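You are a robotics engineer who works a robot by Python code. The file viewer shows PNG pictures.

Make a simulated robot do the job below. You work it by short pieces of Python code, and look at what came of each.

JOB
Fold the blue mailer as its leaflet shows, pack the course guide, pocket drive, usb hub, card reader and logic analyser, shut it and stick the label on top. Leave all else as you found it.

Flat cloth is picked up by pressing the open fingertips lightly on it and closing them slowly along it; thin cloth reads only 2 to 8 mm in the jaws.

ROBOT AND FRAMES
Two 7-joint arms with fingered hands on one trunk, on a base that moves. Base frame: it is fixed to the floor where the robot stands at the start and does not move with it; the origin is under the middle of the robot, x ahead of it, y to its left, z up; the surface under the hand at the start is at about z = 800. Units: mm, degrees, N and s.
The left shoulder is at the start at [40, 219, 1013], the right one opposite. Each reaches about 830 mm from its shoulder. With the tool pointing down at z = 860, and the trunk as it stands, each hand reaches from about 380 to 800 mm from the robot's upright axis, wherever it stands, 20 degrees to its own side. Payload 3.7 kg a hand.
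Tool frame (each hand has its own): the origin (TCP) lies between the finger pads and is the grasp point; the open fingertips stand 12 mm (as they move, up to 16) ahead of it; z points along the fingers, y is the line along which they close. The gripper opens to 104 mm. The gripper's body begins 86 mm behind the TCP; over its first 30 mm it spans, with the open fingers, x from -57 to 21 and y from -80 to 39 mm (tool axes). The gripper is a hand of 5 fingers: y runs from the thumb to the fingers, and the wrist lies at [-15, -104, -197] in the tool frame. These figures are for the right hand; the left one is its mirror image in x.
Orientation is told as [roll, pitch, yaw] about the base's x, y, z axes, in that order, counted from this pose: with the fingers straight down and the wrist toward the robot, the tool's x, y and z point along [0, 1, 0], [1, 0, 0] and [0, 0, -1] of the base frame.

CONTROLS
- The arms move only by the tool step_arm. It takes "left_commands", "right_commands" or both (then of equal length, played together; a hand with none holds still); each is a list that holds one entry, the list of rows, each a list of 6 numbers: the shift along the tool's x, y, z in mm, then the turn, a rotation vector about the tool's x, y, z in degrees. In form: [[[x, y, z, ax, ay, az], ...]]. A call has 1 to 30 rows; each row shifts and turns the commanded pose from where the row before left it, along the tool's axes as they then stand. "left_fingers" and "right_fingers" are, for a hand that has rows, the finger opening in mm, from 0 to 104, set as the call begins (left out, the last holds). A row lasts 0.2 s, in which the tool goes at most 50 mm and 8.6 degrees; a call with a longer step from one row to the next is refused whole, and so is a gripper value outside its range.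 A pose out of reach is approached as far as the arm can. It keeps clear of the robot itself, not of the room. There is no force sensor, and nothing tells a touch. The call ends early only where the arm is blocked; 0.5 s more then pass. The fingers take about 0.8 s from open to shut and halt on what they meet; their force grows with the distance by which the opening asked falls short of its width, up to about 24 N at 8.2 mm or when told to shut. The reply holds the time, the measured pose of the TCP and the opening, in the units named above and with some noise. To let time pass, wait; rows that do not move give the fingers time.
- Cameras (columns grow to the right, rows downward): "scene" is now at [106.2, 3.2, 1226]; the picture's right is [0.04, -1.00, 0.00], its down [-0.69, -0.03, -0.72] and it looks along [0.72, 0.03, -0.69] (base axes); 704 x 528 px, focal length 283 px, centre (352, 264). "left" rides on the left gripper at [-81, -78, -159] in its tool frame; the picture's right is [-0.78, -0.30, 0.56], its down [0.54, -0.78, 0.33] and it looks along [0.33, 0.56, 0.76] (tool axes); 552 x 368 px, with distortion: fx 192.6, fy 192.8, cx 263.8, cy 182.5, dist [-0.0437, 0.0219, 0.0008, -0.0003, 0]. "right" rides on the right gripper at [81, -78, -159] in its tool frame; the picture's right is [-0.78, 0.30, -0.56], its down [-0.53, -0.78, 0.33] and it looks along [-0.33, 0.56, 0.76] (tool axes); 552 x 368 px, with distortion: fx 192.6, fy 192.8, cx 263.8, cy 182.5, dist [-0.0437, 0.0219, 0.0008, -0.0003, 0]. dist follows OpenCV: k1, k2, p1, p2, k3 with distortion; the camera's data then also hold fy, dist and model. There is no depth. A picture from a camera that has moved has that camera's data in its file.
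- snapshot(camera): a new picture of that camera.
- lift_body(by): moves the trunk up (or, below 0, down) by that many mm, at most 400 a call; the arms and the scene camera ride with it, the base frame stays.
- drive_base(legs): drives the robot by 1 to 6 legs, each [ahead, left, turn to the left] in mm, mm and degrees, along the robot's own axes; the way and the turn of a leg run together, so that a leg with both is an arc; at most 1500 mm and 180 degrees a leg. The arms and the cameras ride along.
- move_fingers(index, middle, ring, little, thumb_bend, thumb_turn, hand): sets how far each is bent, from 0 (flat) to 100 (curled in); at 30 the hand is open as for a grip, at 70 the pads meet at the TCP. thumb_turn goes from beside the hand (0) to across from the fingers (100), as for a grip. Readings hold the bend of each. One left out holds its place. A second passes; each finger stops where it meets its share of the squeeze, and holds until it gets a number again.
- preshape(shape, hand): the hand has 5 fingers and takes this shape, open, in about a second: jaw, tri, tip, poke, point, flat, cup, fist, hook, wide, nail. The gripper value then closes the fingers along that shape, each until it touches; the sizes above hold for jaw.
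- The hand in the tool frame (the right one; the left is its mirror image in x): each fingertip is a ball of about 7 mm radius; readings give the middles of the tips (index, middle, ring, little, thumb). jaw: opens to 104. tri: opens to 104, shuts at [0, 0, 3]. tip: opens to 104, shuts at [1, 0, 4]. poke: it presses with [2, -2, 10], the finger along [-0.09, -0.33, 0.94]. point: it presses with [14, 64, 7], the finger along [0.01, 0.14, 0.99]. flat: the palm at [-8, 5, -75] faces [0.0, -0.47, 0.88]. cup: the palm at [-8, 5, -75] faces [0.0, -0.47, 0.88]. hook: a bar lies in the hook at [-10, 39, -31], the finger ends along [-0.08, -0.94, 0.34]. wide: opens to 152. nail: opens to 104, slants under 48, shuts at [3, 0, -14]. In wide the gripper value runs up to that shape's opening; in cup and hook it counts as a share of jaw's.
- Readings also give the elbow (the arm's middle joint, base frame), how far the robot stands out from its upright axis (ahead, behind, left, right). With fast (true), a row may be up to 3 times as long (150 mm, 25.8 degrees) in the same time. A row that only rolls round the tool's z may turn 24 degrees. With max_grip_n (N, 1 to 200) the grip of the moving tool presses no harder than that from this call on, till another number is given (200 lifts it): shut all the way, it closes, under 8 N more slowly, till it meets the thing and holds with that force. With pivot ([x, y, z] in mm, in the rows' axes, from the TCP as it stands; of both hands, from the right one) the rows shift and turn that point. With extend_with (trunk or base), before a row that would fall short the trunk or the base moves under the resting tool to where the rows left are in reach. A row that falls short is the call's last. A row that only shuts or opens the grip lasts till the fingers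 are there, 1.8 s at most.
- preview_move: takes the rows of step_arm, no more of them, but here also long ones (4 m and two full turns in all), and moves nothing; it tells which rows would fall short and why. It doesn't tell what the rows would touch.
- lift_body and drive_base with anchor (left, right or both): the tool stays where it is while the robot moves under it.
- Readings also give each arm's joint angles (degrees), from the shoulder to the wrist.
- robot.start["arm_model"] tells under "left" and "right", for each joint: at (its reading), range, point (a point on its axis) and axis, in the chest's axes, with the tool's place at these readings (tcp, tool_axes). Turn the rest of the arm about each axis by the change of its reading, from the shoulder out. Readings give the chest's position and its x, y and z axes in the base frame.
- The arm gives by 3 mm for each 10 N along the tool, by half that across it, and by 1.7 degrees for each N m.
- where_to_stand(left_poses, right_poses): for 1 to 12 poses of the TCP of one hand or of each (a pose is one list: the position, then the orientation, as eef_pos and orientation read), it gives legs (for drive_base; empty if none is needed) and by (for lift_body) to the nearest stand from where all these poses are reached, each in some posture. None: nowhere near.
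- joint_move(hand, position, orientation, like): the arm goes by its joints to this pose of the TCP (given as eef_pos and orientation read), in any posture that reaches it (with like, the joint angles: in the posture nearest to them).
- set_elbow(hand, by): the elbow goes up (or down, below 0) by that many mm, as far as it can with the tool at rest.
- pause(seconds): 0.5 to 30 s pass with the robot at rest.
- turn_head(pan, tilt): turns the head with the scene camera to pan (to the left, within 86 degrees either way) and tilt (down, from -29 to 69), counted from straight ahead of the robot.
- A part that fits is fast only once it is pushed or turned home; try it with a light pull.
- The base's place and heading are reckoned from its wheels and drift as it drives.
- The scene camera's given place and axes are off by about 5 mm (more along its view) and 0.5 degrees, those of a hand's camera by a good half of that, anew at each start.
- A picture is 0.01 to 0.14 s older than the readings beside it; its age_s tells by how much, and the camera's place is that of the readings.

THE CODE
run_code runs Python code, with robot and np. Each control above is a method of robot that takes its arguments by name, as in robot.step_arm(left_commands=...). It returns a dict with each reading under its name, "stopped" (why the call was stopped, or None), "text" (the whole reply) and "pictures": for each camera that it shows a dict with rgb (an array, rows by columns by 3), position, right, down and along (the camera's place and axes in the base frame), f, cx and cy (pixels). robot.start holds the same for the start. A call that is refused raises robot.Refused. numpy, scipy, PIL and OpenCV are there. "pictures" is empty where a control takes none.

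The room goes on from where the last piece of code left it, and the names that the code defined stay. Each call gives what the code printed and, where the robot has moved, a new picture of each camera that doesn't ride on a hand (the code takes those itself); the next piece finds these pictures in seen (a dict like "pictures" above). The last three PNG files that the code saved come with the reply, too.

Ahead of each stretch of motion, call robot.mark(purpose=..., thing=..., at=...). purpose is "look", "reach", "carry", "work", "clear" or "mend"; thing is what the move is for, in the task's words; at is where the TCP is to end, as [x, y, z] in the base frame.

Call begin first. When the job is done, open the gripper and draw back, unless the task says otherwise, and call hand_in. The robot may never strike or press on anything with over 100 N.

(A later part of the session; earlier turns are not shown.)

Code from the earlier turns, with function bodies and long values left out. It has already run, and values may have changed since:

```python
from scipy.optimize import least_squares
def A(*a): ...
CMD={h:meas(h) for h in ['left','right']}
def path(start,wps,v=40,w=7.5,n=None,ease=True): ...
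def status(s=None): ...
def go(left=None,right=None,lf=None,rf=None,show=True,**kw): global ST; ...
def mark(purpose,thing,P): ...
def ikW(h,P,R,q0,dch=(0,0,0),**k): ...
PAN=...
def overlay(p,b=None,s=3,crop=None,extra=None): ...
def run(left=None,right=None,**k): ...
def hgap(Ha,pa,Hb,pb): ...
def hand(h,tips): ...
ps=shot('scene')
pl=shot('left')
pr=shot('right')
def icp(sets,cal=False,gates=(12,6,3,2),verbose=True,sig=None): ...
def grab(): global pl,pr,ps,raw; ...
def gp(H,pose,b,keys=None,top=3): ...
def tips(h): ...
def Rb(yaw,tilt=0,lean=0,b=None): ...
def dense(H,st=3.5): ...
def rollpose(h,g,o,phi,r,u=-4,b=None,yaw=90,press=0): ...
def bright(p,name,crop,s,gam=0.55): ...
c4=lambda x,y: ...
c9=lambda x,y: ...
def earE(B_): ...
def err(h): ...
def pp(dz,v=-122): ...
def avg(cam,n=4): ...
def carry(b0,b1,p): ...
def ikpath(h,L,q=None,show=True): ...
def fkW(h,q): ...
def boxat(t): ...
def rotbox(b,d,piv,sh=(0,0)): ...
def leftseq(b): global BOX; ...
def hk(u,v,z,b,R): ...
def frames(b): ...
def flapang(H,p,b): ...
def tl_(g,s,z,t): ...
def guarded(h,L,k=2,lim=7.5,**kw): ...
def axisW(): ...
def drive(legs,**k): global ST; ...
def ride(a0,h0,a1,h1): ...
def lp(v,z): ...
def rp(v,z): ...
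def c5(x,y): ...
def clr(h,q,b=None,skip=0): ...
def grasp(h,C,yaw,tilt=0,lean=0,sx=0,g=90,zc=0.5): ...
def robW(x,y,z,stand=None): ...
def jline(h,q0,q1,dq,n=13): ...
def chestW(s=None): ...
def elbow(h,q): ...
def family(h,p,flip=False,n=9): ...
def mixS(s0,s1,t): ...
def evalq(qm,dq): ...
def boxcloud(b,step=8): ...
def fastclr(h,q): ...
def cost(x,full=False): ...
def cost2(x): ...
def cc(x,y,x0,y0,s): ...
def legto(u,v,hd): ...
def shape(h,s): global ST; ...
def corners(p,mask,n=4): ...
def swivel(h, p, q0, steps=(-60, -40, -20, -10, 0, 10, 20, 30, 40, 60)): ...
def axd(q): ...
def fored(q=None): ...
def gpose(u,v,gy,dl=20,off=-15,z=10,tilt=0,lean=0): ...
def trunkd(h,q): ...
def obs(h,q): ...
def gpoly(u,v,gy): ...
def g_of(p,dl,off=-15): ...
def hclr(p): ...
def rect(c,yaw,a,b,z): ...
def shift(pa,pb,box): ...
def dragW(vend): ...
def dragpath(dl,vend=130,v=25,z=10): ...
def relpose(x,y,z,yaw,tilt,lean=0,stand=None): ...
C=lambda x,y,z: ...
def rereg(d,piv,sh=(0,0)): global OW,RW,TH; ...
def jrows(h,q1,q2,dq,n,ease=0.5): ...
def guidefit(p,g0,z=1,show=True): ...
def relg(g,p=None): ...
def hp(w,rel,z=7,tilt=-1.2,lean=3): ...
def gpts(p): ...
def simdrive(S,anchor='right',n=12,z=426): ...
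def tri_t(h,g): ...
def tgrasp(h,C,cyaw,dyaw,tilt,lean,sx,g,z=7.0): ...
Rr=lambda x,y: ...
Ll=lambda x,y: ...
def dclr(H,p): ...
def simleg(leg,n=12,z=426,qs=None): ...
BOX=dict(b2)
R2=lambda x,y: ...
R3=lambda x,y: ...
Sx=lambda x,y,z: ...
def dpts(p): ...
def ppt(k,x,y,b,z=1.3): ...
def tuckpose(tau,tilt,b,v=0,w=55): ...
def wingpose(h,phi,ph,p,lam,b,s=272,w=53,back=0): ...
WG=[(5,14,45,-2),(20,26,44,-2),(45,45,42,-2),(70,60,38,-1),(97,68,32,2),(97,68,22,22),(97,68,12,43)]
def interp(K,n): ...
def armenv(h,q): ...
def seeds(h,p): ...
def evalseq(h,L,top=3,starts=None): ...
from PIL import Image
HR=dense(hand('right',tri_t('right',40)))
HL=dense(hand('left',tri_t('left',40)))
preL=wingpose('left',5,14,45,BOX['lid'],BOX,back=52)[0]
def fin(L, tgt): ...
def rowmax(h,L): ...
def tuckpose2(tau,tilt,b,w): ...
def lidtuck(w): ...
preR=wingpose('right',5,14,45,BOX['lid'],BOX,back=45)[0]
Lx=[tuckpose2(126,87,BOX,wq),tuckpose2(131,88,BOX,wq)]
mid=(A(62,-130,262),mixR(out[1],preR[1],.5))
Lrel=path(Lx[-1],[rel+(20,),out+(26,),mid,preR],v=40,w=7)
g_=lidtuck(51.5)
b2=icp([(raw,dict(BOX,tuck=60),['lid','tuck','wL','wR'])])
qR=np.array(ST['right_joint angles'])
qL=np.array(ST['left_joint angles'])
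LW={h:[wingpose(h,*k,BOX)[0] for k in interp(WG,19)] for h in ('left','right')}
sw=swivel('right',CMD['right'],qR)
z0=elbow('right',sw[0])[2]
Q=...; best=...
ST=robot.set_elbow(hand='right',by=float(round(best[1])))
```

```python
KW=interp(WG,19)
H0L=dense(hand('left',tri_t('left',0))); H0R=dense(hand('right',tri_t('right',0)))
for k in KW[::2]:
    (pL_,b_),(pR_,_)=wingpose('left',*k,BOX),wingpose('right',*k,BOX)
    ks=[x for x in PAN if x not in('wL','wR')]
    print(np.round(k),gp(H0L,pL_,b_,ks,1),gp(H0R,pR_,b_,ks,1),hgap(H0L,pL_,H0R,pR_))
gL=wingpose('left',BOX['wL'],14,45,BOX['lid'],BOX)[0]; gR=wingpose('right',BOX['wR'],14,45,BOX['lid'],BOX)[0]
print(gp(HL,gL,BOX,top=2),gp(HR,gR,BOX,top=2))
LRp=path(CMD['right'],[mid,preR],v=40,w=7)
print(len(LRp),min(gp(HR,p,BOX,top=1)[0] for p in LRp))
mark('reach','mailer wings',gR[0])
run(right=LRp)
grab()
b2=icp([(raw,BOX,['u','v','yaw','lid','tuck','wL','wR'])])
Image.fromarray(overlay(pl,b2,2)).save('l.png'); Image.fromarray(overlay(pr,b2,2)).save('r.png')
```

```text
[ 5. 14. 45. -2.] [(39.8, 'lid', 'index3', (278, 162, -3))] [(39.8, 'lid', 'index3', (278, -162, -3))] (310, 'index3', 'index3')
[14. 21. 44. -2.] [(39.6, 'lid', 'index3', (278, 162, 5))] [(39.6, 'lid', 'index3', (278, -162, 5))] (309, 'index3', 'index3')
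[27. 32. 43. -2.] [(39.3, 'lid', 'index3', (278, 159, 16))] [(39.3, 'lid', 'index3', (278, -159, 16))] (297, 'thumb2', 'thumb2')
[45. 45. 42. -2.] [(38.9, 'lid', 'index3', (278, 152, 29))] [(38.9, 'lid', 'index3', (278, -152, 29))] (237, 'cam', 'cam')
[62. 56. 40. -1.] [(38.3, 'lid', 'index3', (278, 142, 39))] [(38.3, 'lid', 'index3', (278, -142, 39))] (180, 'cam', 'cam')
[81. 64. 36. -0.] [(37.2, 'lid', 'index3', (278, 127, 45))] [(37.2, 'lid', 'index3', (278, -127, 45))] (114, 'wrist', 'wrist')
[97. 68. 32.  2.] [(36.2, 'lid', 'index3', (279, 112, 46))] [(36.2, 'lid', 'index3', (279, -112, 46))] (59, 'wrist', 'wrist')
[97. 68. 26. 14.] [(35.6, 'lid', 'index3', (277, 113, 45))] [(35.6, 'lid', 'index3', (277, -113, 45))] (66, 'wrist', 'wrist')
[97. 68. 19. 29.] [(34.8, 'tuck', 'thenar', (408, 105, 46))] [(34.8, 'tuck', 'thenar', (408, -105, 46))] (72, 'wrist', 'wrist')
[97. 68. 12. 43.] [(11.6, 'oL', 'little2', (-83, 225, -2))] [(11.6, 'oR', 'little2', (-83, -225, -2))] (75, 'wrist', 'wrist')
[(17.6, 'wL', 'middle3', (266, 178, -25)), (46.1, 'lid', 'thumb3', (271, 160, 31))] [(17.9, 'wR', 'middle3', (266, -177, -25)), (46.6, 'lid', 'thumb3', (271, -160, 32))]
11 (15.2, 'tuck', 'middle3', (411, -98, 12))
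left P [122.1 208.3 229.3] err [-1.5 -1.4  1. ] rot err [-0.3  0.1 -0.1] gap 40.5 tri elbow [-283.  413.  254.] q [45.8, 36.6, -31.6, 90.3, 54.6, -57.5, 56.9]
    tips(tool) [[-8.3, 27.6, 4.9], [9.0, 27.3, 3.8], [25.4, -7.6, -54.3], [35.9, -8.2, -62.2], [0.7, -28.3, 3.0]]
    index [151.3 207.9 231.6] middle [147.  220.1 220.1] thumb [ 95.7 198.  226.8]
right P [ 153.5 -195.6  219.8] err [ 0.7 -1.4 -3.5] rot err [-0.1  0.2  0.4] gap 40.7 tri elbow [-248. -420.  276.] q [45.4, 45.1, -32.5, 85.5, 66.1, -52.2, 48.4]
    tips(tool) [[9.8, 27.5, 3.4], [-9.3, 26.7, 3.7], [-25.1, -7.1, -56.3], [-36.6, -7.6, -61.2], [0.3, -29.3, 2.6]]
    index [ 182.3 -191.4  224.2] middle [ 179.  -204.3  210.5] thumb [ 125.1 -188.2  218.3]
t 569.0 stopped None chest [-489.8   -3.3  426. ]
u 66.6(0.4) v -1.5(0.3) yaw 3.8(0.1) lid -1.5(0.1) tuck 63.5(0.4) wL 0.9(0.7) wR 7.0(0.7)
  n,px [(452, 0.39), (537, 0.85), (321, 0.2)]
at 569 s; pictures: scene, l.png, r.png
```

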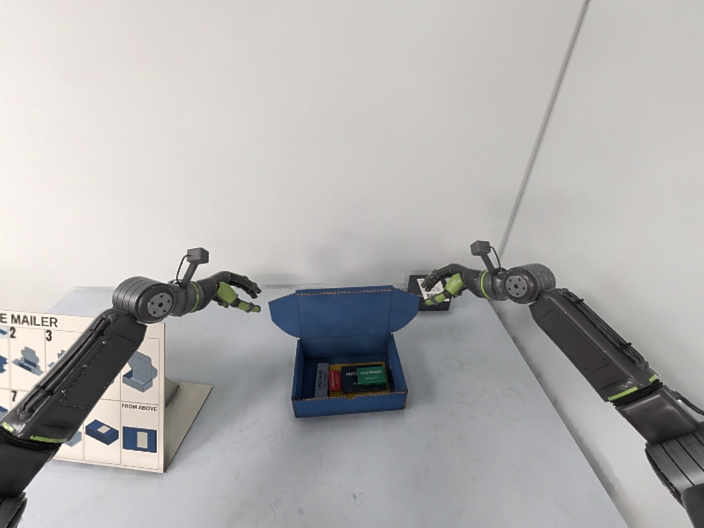

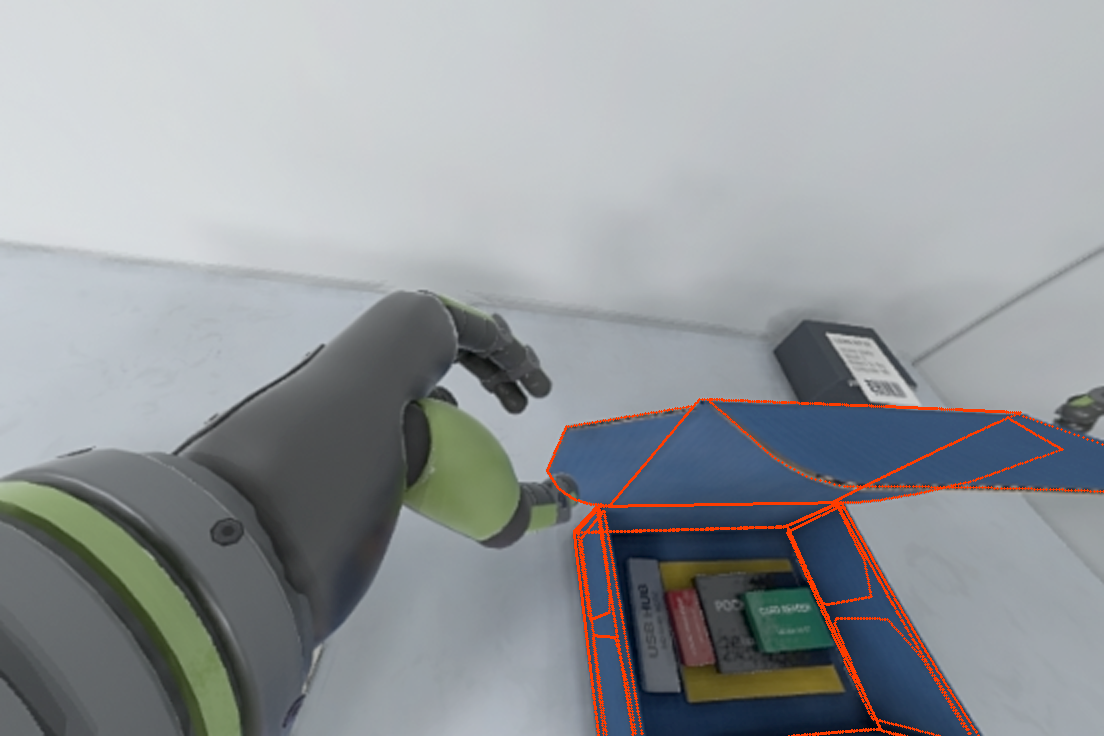

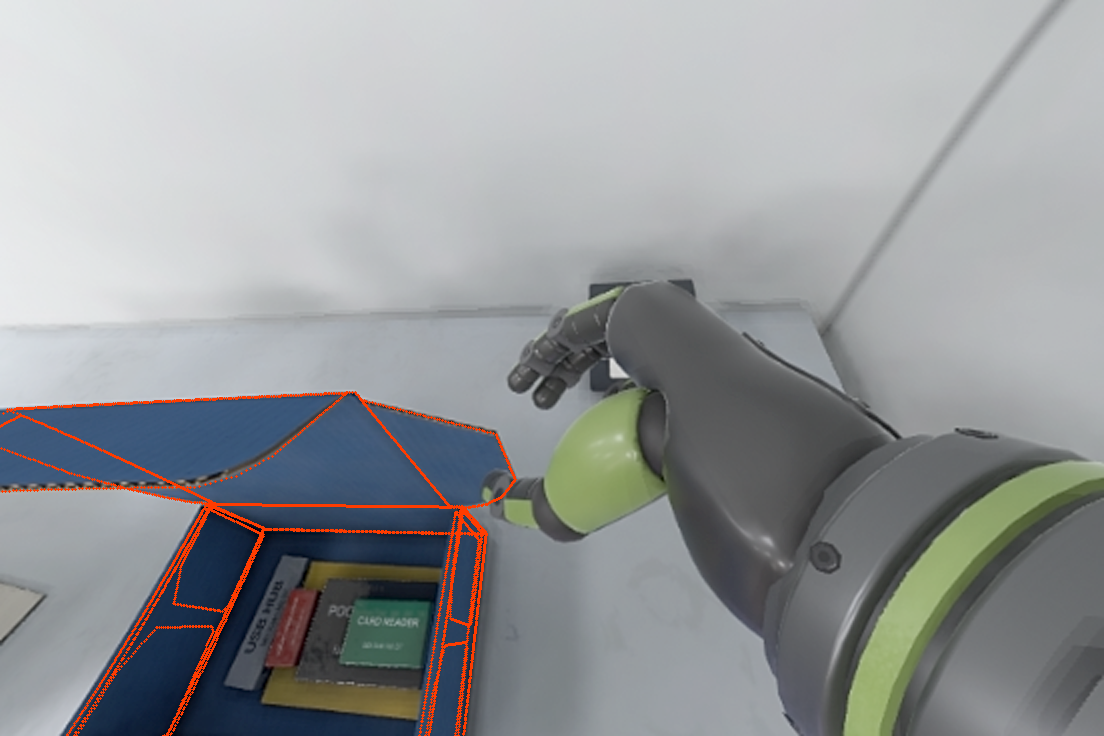

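```python
BOX.update(u=67.2,v=0.3,yaw=3.3,lid=-1,tuck=61,wL=2.5,wR=5.5)
def wingpose2(h,phi,ph,p,lam,b,s=272,w=52,back=0):
    sg=1 if h=='left' else -1; k='wL' if h=='left' else 'wR'
    bb=dict(b,wL=phi,wR=phi,lid=lam); R=Rb(sg*ph,0,-sg*(90-p),b)
    return (ppt(k,s,sg*(114+w),bb,2)-R@A(0,-2.5,3+back),R)
gL=wingpose2('left',4,14,45,-1,BOX); gR=wingpose2('right',6,14,45,-1,BOX)
mark('reach','mailer wings',gR[0])
go(left=path(CMD['left'],[gL],n=4),right=path(CMD['right'],[gR],n=4),show=False)
go(left=[gL],right=[gR],lf=0,rf=0,max_grip_n=14)
grab()
b2=icp([(raw,BOX,['lid','wL','wR'])])
for h,k in (('left','wL'),('right','wR')):
    R_,t_=frames(b2)[k]; print(h,np.round((tips(h)[[0,1,4]]-t_)@R_,1).tolist())
bright(pl,'l.png',(100,80,450,330),3,0.7); bright(pr,'r.png',(100,80,450,330),3,0.7)
```

```text
left P [143.6 174.1 192.6] err [1.3 0.7 1.1] rot err [-0.2  0.2 -0. ] gap 0.0 tri elbow [-268.  384.  239.] q [45.7, 30.3, -34.6, 83.7, 50.4, -53.1, 55.6]
    tips(tool) [[-8.1, 4.6, 3.3], [7.0, 5.7, 3.8], [25.0, -5.7, -63.6], [35.7, -6.7, -69.8], [-1.0, -8.9, 3.0]]
    index [150.4 167.8 196. ] middle [148.3 178.  184.9] thumb [135.9 168.8 191.2]
right P [ 159.  -162.5  190.7] err [-0.9  0.5 -0.9] rot err [-0.1  0.2 -0. ] gap 0.0 tri elbow [-241. -401.  262.] q [44.4, 40.5, -34.6, 84.0, 60.6, -49.5, 50.8]
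    tips(tool) [[10.1, 2.0, 4.6], [-7.7, 3.0, 3.3], [-25.1, -4.5, -65.2], [-37.0, -6.4, -70.3], [-0.6, -9.3, 3.1]]
    index [ 162.9 -152.6  194.6] middle [ 161.3 -166.1  182.9] thumb [ 150.1 -159.   188.1]
t 574.1 stopped None chest [-489.2   -3.9  424.2]
lid -1.5(0.0) wL 2.5(0.5) wR 7.2(0.7)
  n,px [(431, 0.34), (357, 0.33), (466, 0.35)]
left [[279.0, 162.2, -4.9], [267.9, 172.5, -4.3], [273.6, 164.7, 9.2]]
right [[277.3, -158.0, -2.4], [265.6, -171.6, -2.3], [270.3, -165.3, 9.6]]
at 574 s; pictures: scene, l.png, r.png
```

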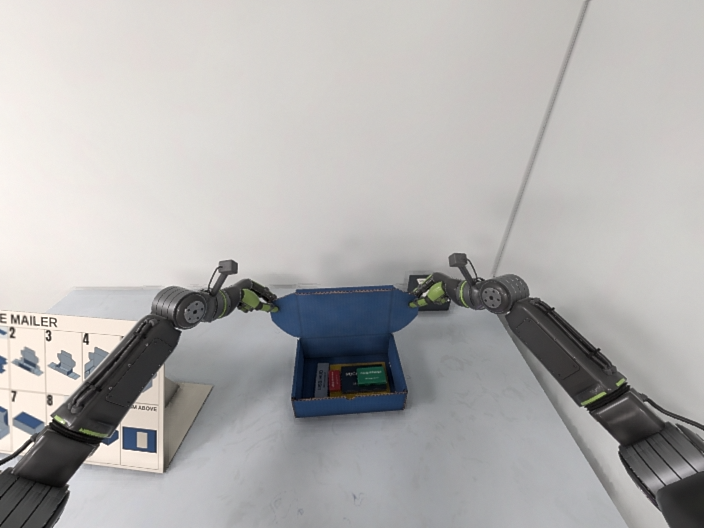

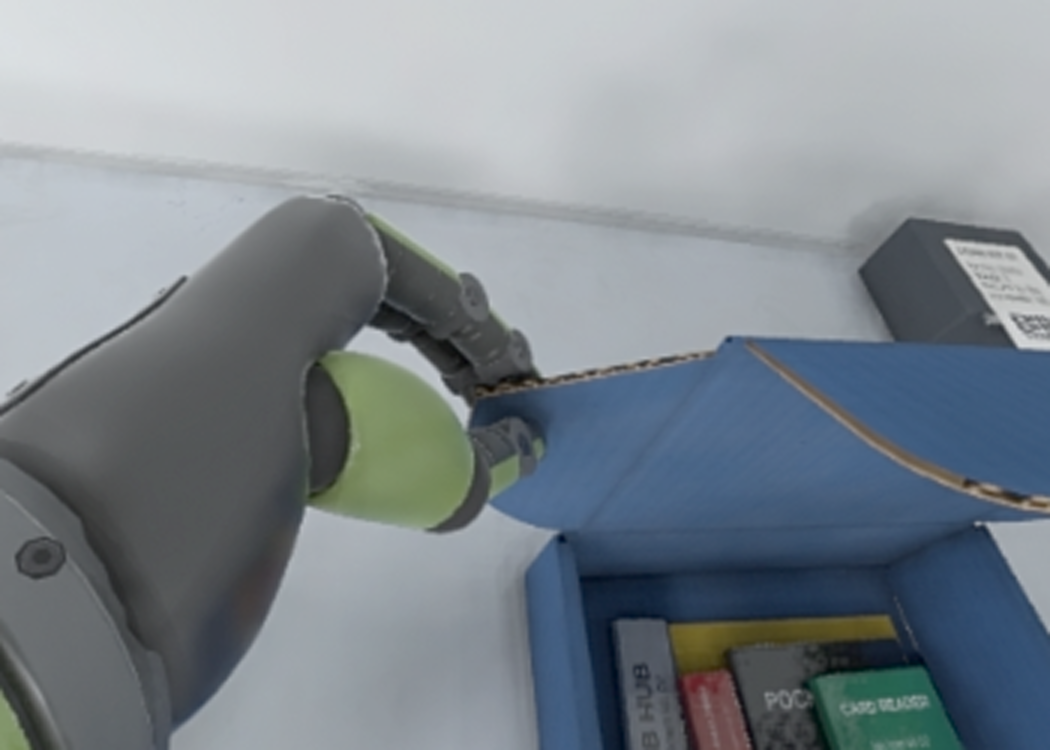

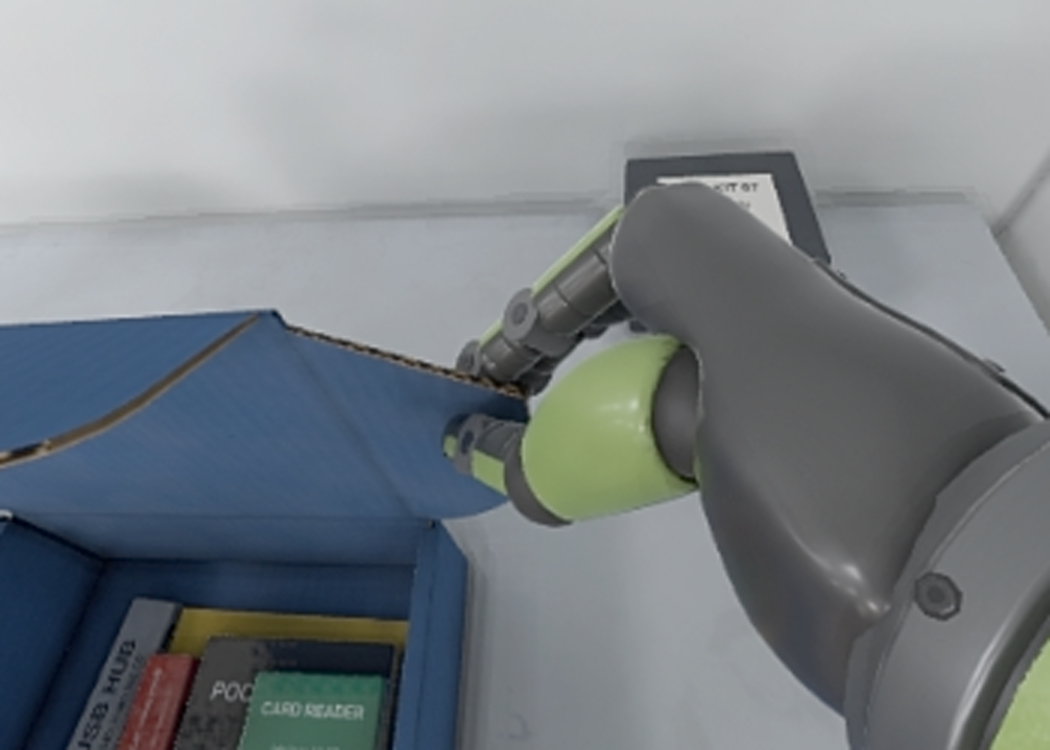

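```python
WG2=[(5,14,45,-1),(24,28,44,-4),(50,46,42,-4),(76,60,38,-3),(103,68,32,0)]
KW=interp(WG2,14)[1:]
LWl=[wingpose2('left',*k,BOX) for k in KW]; LWr=[wingpose2('right',*k,BOX) for k in KW]
print(rowmax('left',LWl),rowmax('right',LWr),hgap(H0L,LWl[-1],H0R,LWr[-1]))
mark('work','mailer wings',LWr[-1][0])
run(left=LWl[:7],right=LWr[:7])
def wingfit():
    cs={h:(tips(h)[0]+tips(h)[1])/4+tips(h)[4]/2 for h in ('left','right')}
    def r(x):
        b=dict(BOX,lid=x[0],wL=x[1],wR=x[2])
        return np.r_[ppt('wL',273,166,b,2.3)-cs['left'],ppt('wR',271,-165,b,3.5)-cs['right']]
    o=least_squares(r,[0,50,50]); return dict(BOX,lid=o.x[0],wL=o.x[1],wR=o.x[2]),o.x.round(1),o.fun.round(1)
b_,x_,r_=wingfit(); print(KW[6],x_,r_)
grab()
b2=icp([(raw,b_,['u','v','yaw','lid','wL','wR'])])
Image.fromarray(overlay(pl,b2,2)).save('l.png'); Image.fromarray(overlay(pr,b2,2)).save('r.png')
```

```text
(np.float64(7.9), np.float64(5.8)) (np.float64(7.9), np.float64(5.8)) (52, 'wrist', 'wrist')
left P [109.7 153.1 195.5] err [0.3 2.8 1. ] rot err [ 0.1 -0.2  0.5] gap 1.4 tri elbow [-296.  320.  180.] q [33.5, 18.1, -33.1, 104.6, -1.8, -75.8, 101.3]
    tips(tool) [[-8.1, 4.6, 2.7], [10.2, 4.1, 3.8], [24.2, -4.4, -65.6], [37.2, -6.1, -69.8], [-0.5, -9.3, 1.6]]
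    index [118.4 152.2 199.8] middle [109.2 158.8 185.4] thumb [105.2 144.9 194.8]
right P [ 125.9 -147.4  196.2] err [-0.5 -3.5  1.7] rot err [-0.4  0.3 -0.5] gap 0.0 tri elbow [-263. -361.  202.] q [32.7, 31.2, -31.7, 107.8, 7.1, -72.8, 104.0]
    tips(tool) [[7.4, 2.5, 4.3], [-9.0, 1.5, 2.9], [-25.2, -5.4, -66.2], [-37.3, -4.8, -70.7], [-0.5, -11.1, 3.5]]
    index [ 133.5 -143.4  198.8] middle [ 124.2 -151.1  187.6] thumb [ 119.8 -137.8  193.5]
t 576.0 stopped None chest [-490.7   -3.7  423.9]
[53.99 48.42 41.55 -3.97] [-2.7 49.2 50.3] [-0.1  0.  -1.1  1.1  1.1 -2.7]
u 68.4(0.5) v 2.1(0.2) yaw 2.5(0.1) lid -4.2(0.2) wL 52.1(1.4) wR 51.2(0.8)
  n,px [(314, 0.6), (234, 0.32), (351, 0.15)]
at 576 s; pictures: scene, l.png, r.png
```

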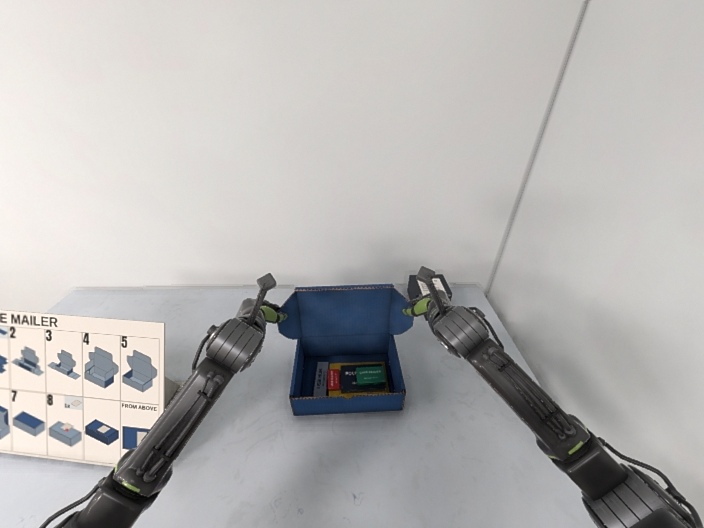

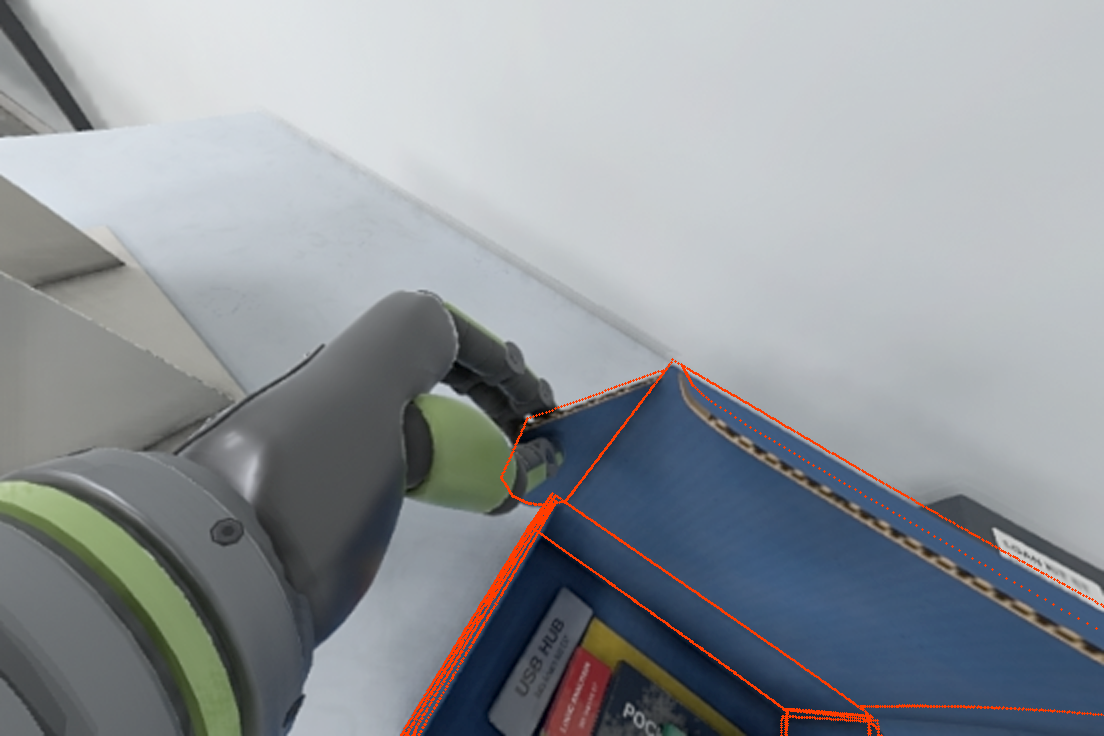

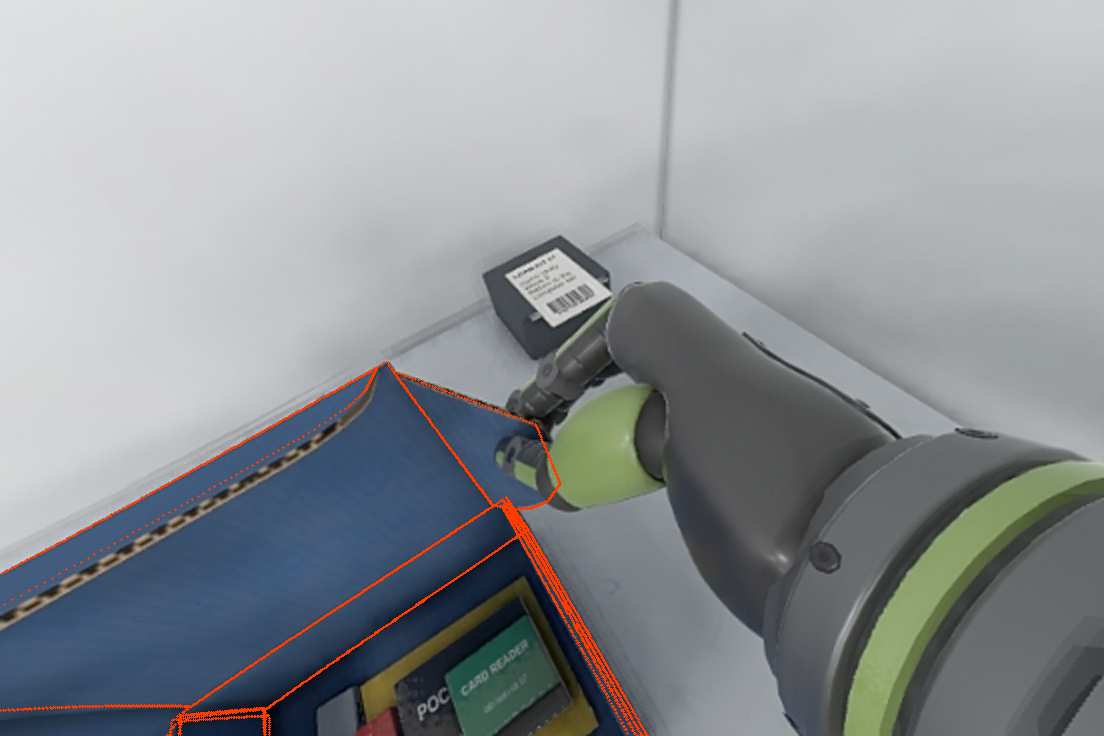

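```python
b2=icp([(raw,dict(b_,tuck=67),['u','v','yaw','lid','wL','wR','tuck'])])
b3=icp([([raw[0]],dict(b2),['u','v','yaw'])])
Image.fromarray(overlay(ps,b2,5,(250,260,450,430))).save('o.png')
Image.fromarray(overlay(pl,b2,2)).save('l.png'); Image.fromarray(overlay(pr,b2,2)).save('r.png')
```

```text
u 68.4(0.5) v 2.2(0.2) yaw 2.5(0.1) lid -4.2(0.2) wL 52.2(1.4) wR 51.1(0.8) tuck 67.6(4.9)
  n,px [(314, 0.61), (240, 0.36), (351, 0.15)]
u 67.7(0.6) v 2.8(0.4) yaw 2.0(0.3)
  n,px [(317, 0.37)]
at 576 s; pictures: o.png, l.png, r.png
```

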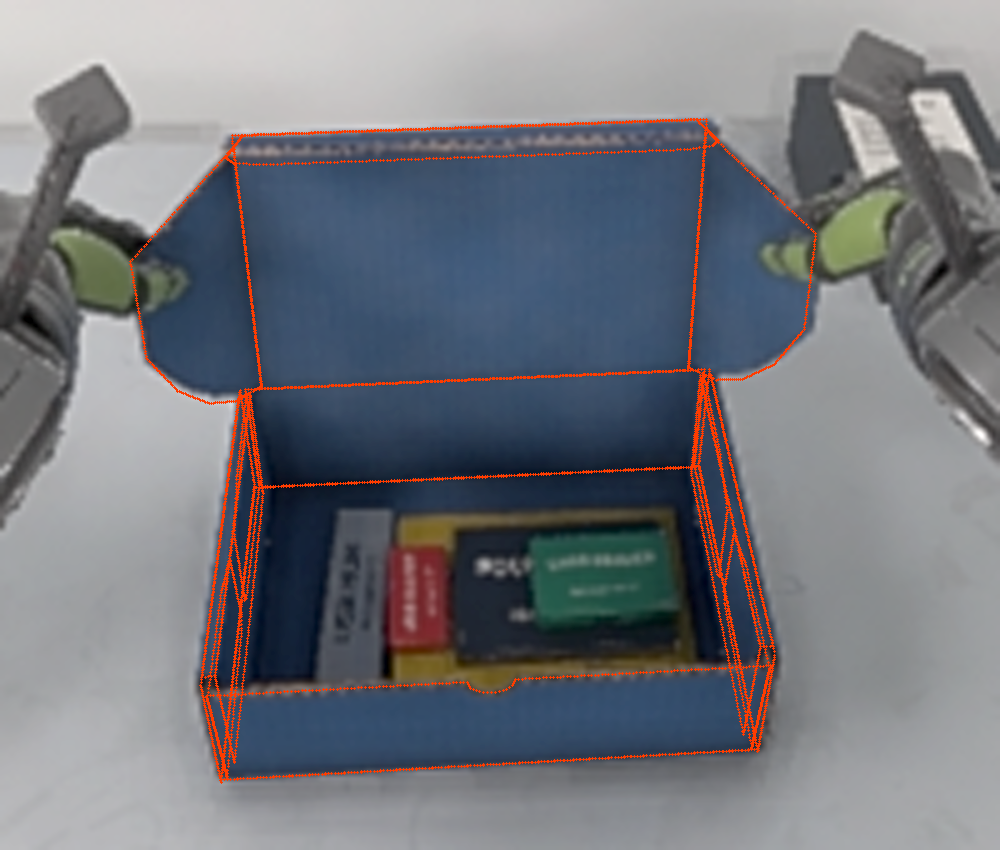

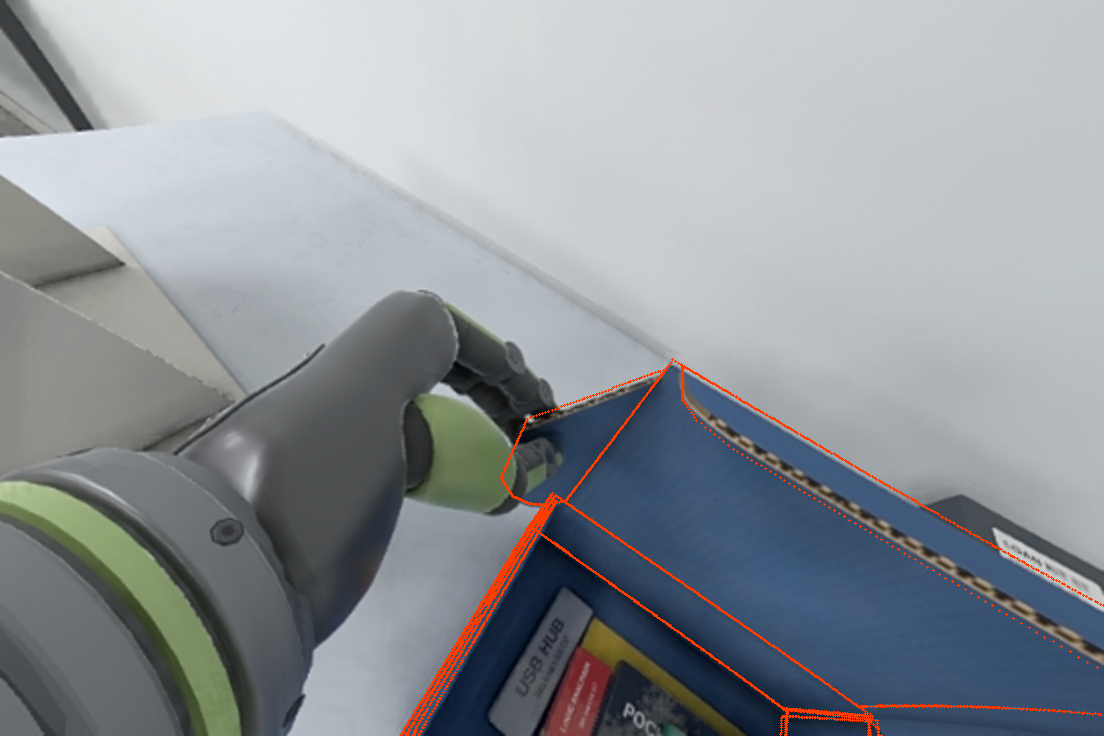

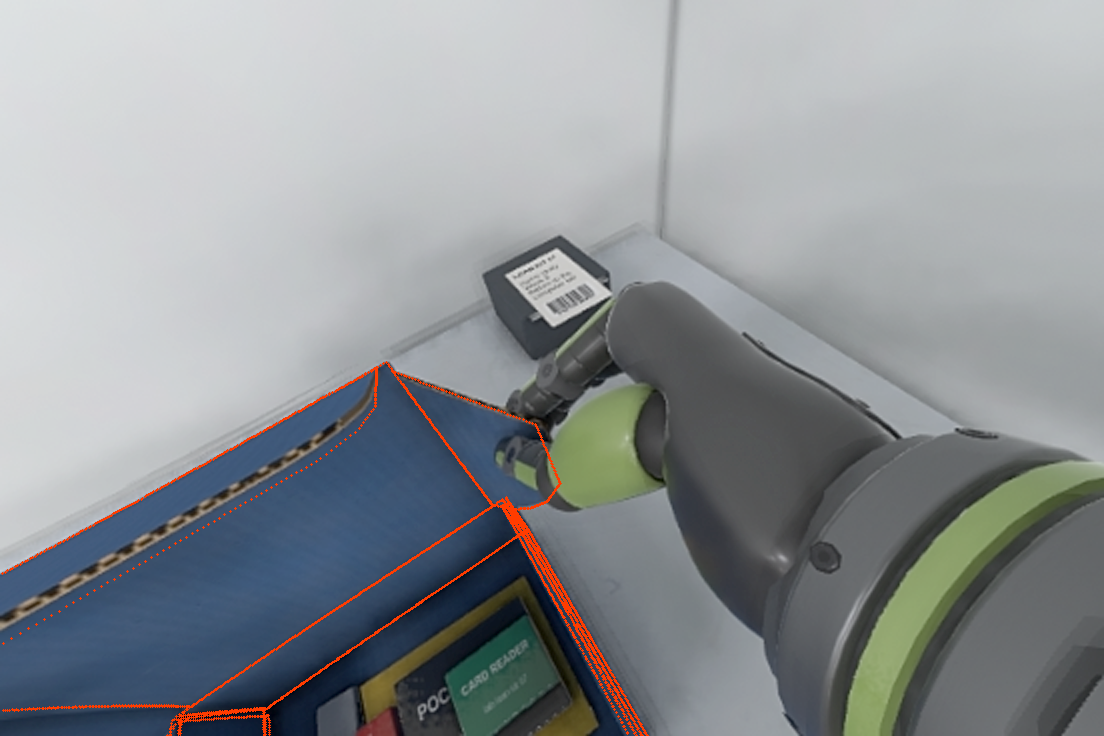

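```python
BOX.update(u=67.8,v=1.3,yaw=2.9,tuck=64)
LWl=[wingpose2('left',*k,BOX,s=271.5) for k in KW]; LWr=[wingpose2('right',*k,BOX,s=271) for k in KW]
run(left=LWl[7:],right=LWr[7:])
b_,x_,r_=wingfit(); print(KW[-1],x_,r_)
grab()
b2=icp([(raw,b_,['u','v','yaw','lid','wL','wR','tuck'])])
Image.fromarray(overlay(ps,b2,5,(250,260,450,430))).save('o.png')
Image.fromarray(overlay(pl,b2,2)).save('l.png'); Image.fromarray(overlay(pr,b2,2)).save('r.png')
```

```text
left P [ 97.3 114.8 192.3] err [1.4 7.  1. ] rot err [0.3 0.  1.7] gap 1.3 tri elbow [-285.  268.  172.] q [33.8, 9.1, -46.1, 100.8, -27.7, -87.9, 129.1]
    tips(tool) [[-8.7, 6.9, 4.2], [7.7, 4.0, 2.6], [24.2, -4.4, -65.6], [37.2, -6.1, -69.8], [-4.1, -10.2, 3.4]]
    index [107.2 118.9 197.5] middle [ 96.7 119.2 184.4] thumb [ 99.1 103.5 193.9]
right P [ 107.  -109.5  191.1] err [ 0.5 -7.8  0.3] rot err [-0.3 -0.  -1.6] gap 0.0 tri elbow [-271. -287.  165.] q [28.5, 16.7, -38.5, 107.8, -25.1, -85.5, 126.0]
    tips(tool) [[9.3, 3.9, 5.2], [-9.0, 1.5, 2.9], [-25.2, -5.4, -66.2], [-37.3, -4.8, -70.7], [2.8, -10.1, 3.0]]
    index [ 117.1 -109.4  196.2] middle [ 105.4 -111.9  181.9] thumb [106.7 -98.7 191.8]
t 577.7 stopped None chest [-489.4   -2.4  425. ]
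[103.  68.  32.   0.] [-1.4 95.5 94.1] [-1.6 -0.3 -0.   1.7 -0.1 -0.1]
u 72.9(0.7) v 9.5(0.4) yaw 1.8(0.2) lid -1.8(0.3) wL 94.0(18.0) wR 85.3(0.9) tuck 63.2(0.4)
  n,px [(171, 0.58), (196, 0.12), (111, 0.14)]
at 578 s; pictures: scene, o.png, l.png, r.png
```

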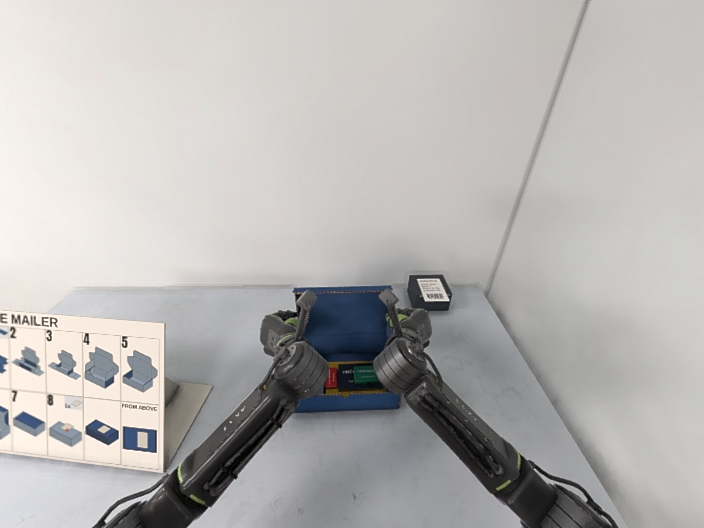

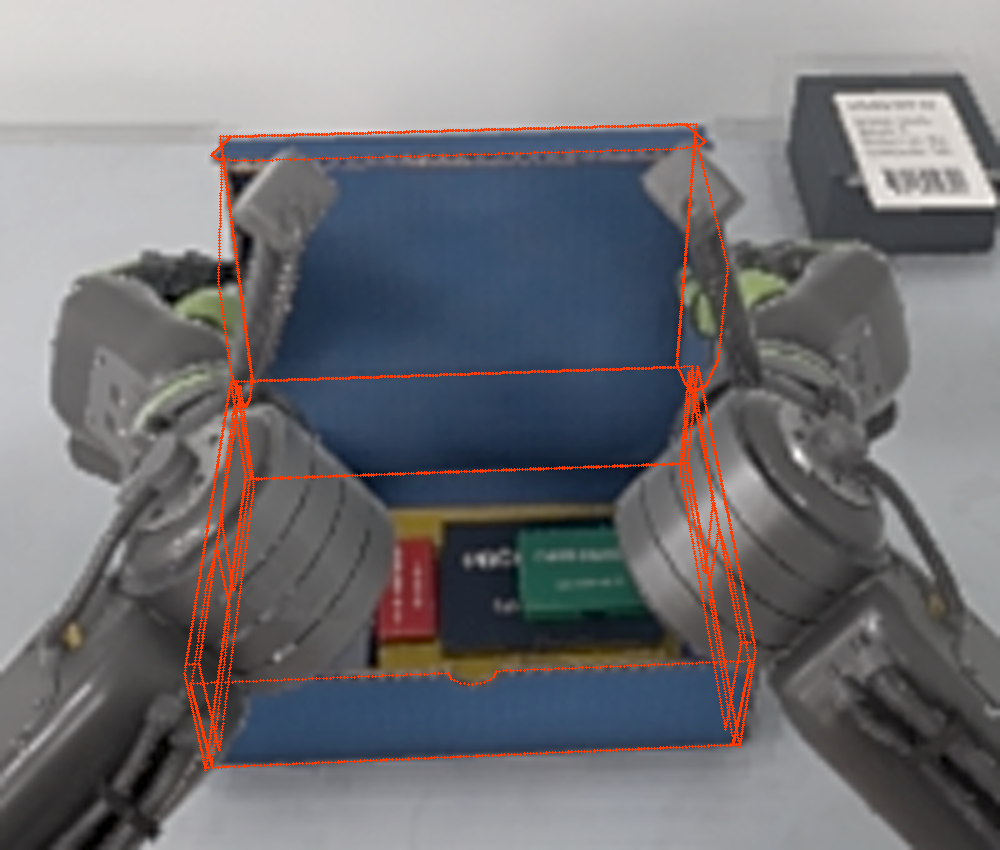

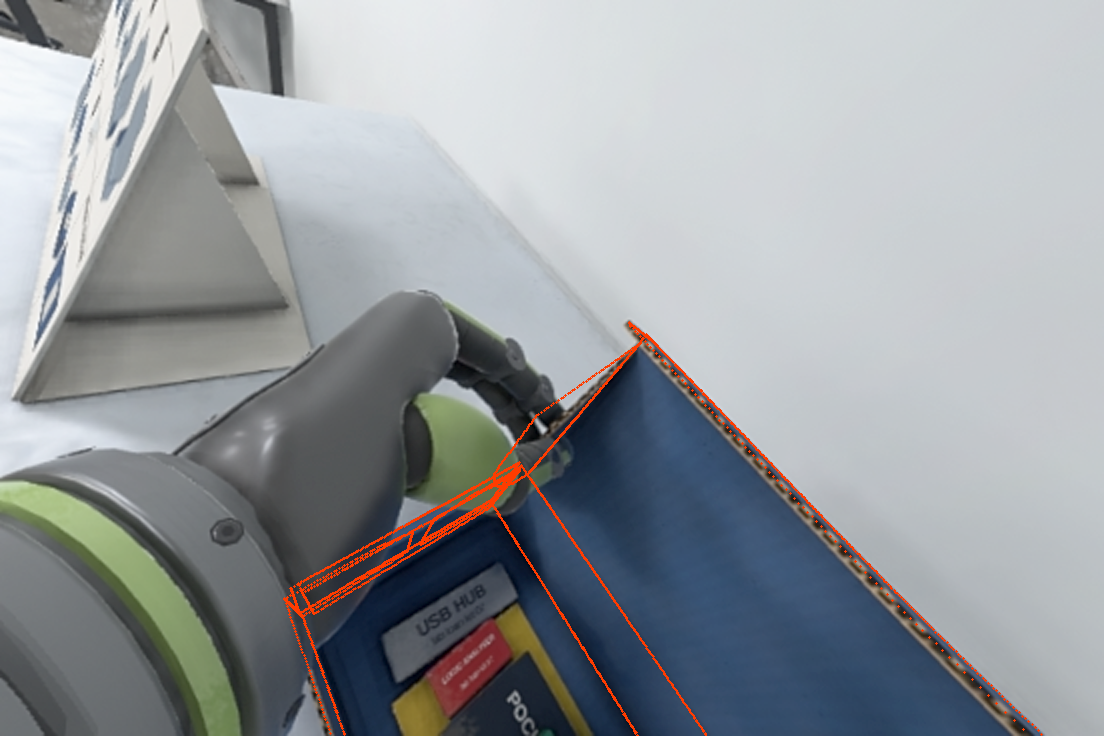

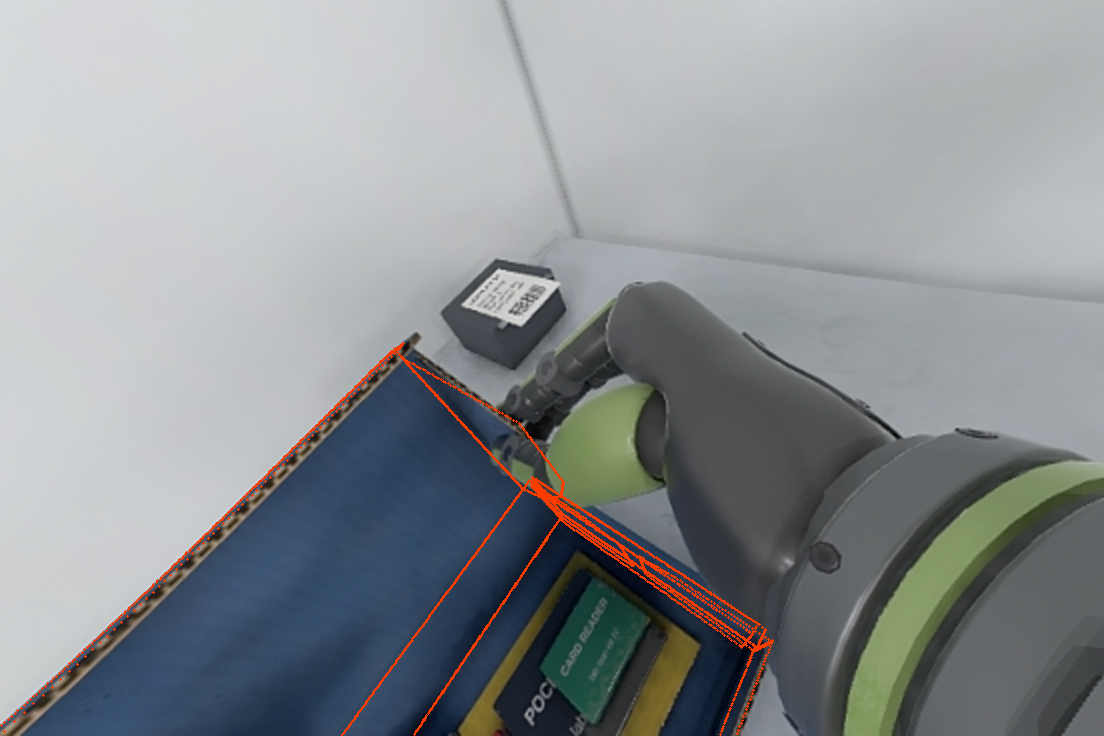

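```python
for v0,y0 in ((3,2.5),(5,2),(7,2)):
    bq=icp([(raw,dict(b_,v=v0,yaw=y0,u=70,wL=100,wR=90),['u','v','yaw','lid','tuck'])],gates=(4,3,2))
bright(pl,'l.png',(180,140,360,300),6,0.5); bright(pr,'r.png',(180,140,400,340),5,0.5); bright(ps,'s.png',(270,275,420,425),7,0.6)
```

```text
u 73.1(0.7) v 5.5(0.5) yaw 1.8(0.2) lid -1.8(0.3) tuck 63.2(0.4)
  n,px [(171, 0.59), (168, 0.12), (114, 0.14)]
u 73.1(0.7) v 5.5(0.5) yaw 1.8(0.2) lid -1.8(0.3) tuck 63.2(0.4)
  n,px [(171, 0.59), (168, 0.12), (114, 0.14)]
u 72.9(0.7) v 9.5(0.4) yaw 1.8(0.2) lid -1.8(0.3) tuck 63.2(0.4)
  n,px [(171, 0.58), (196, 0.12), (96, 0.12)]
at 578 s; pictures: l.png, r.png, s.png
```

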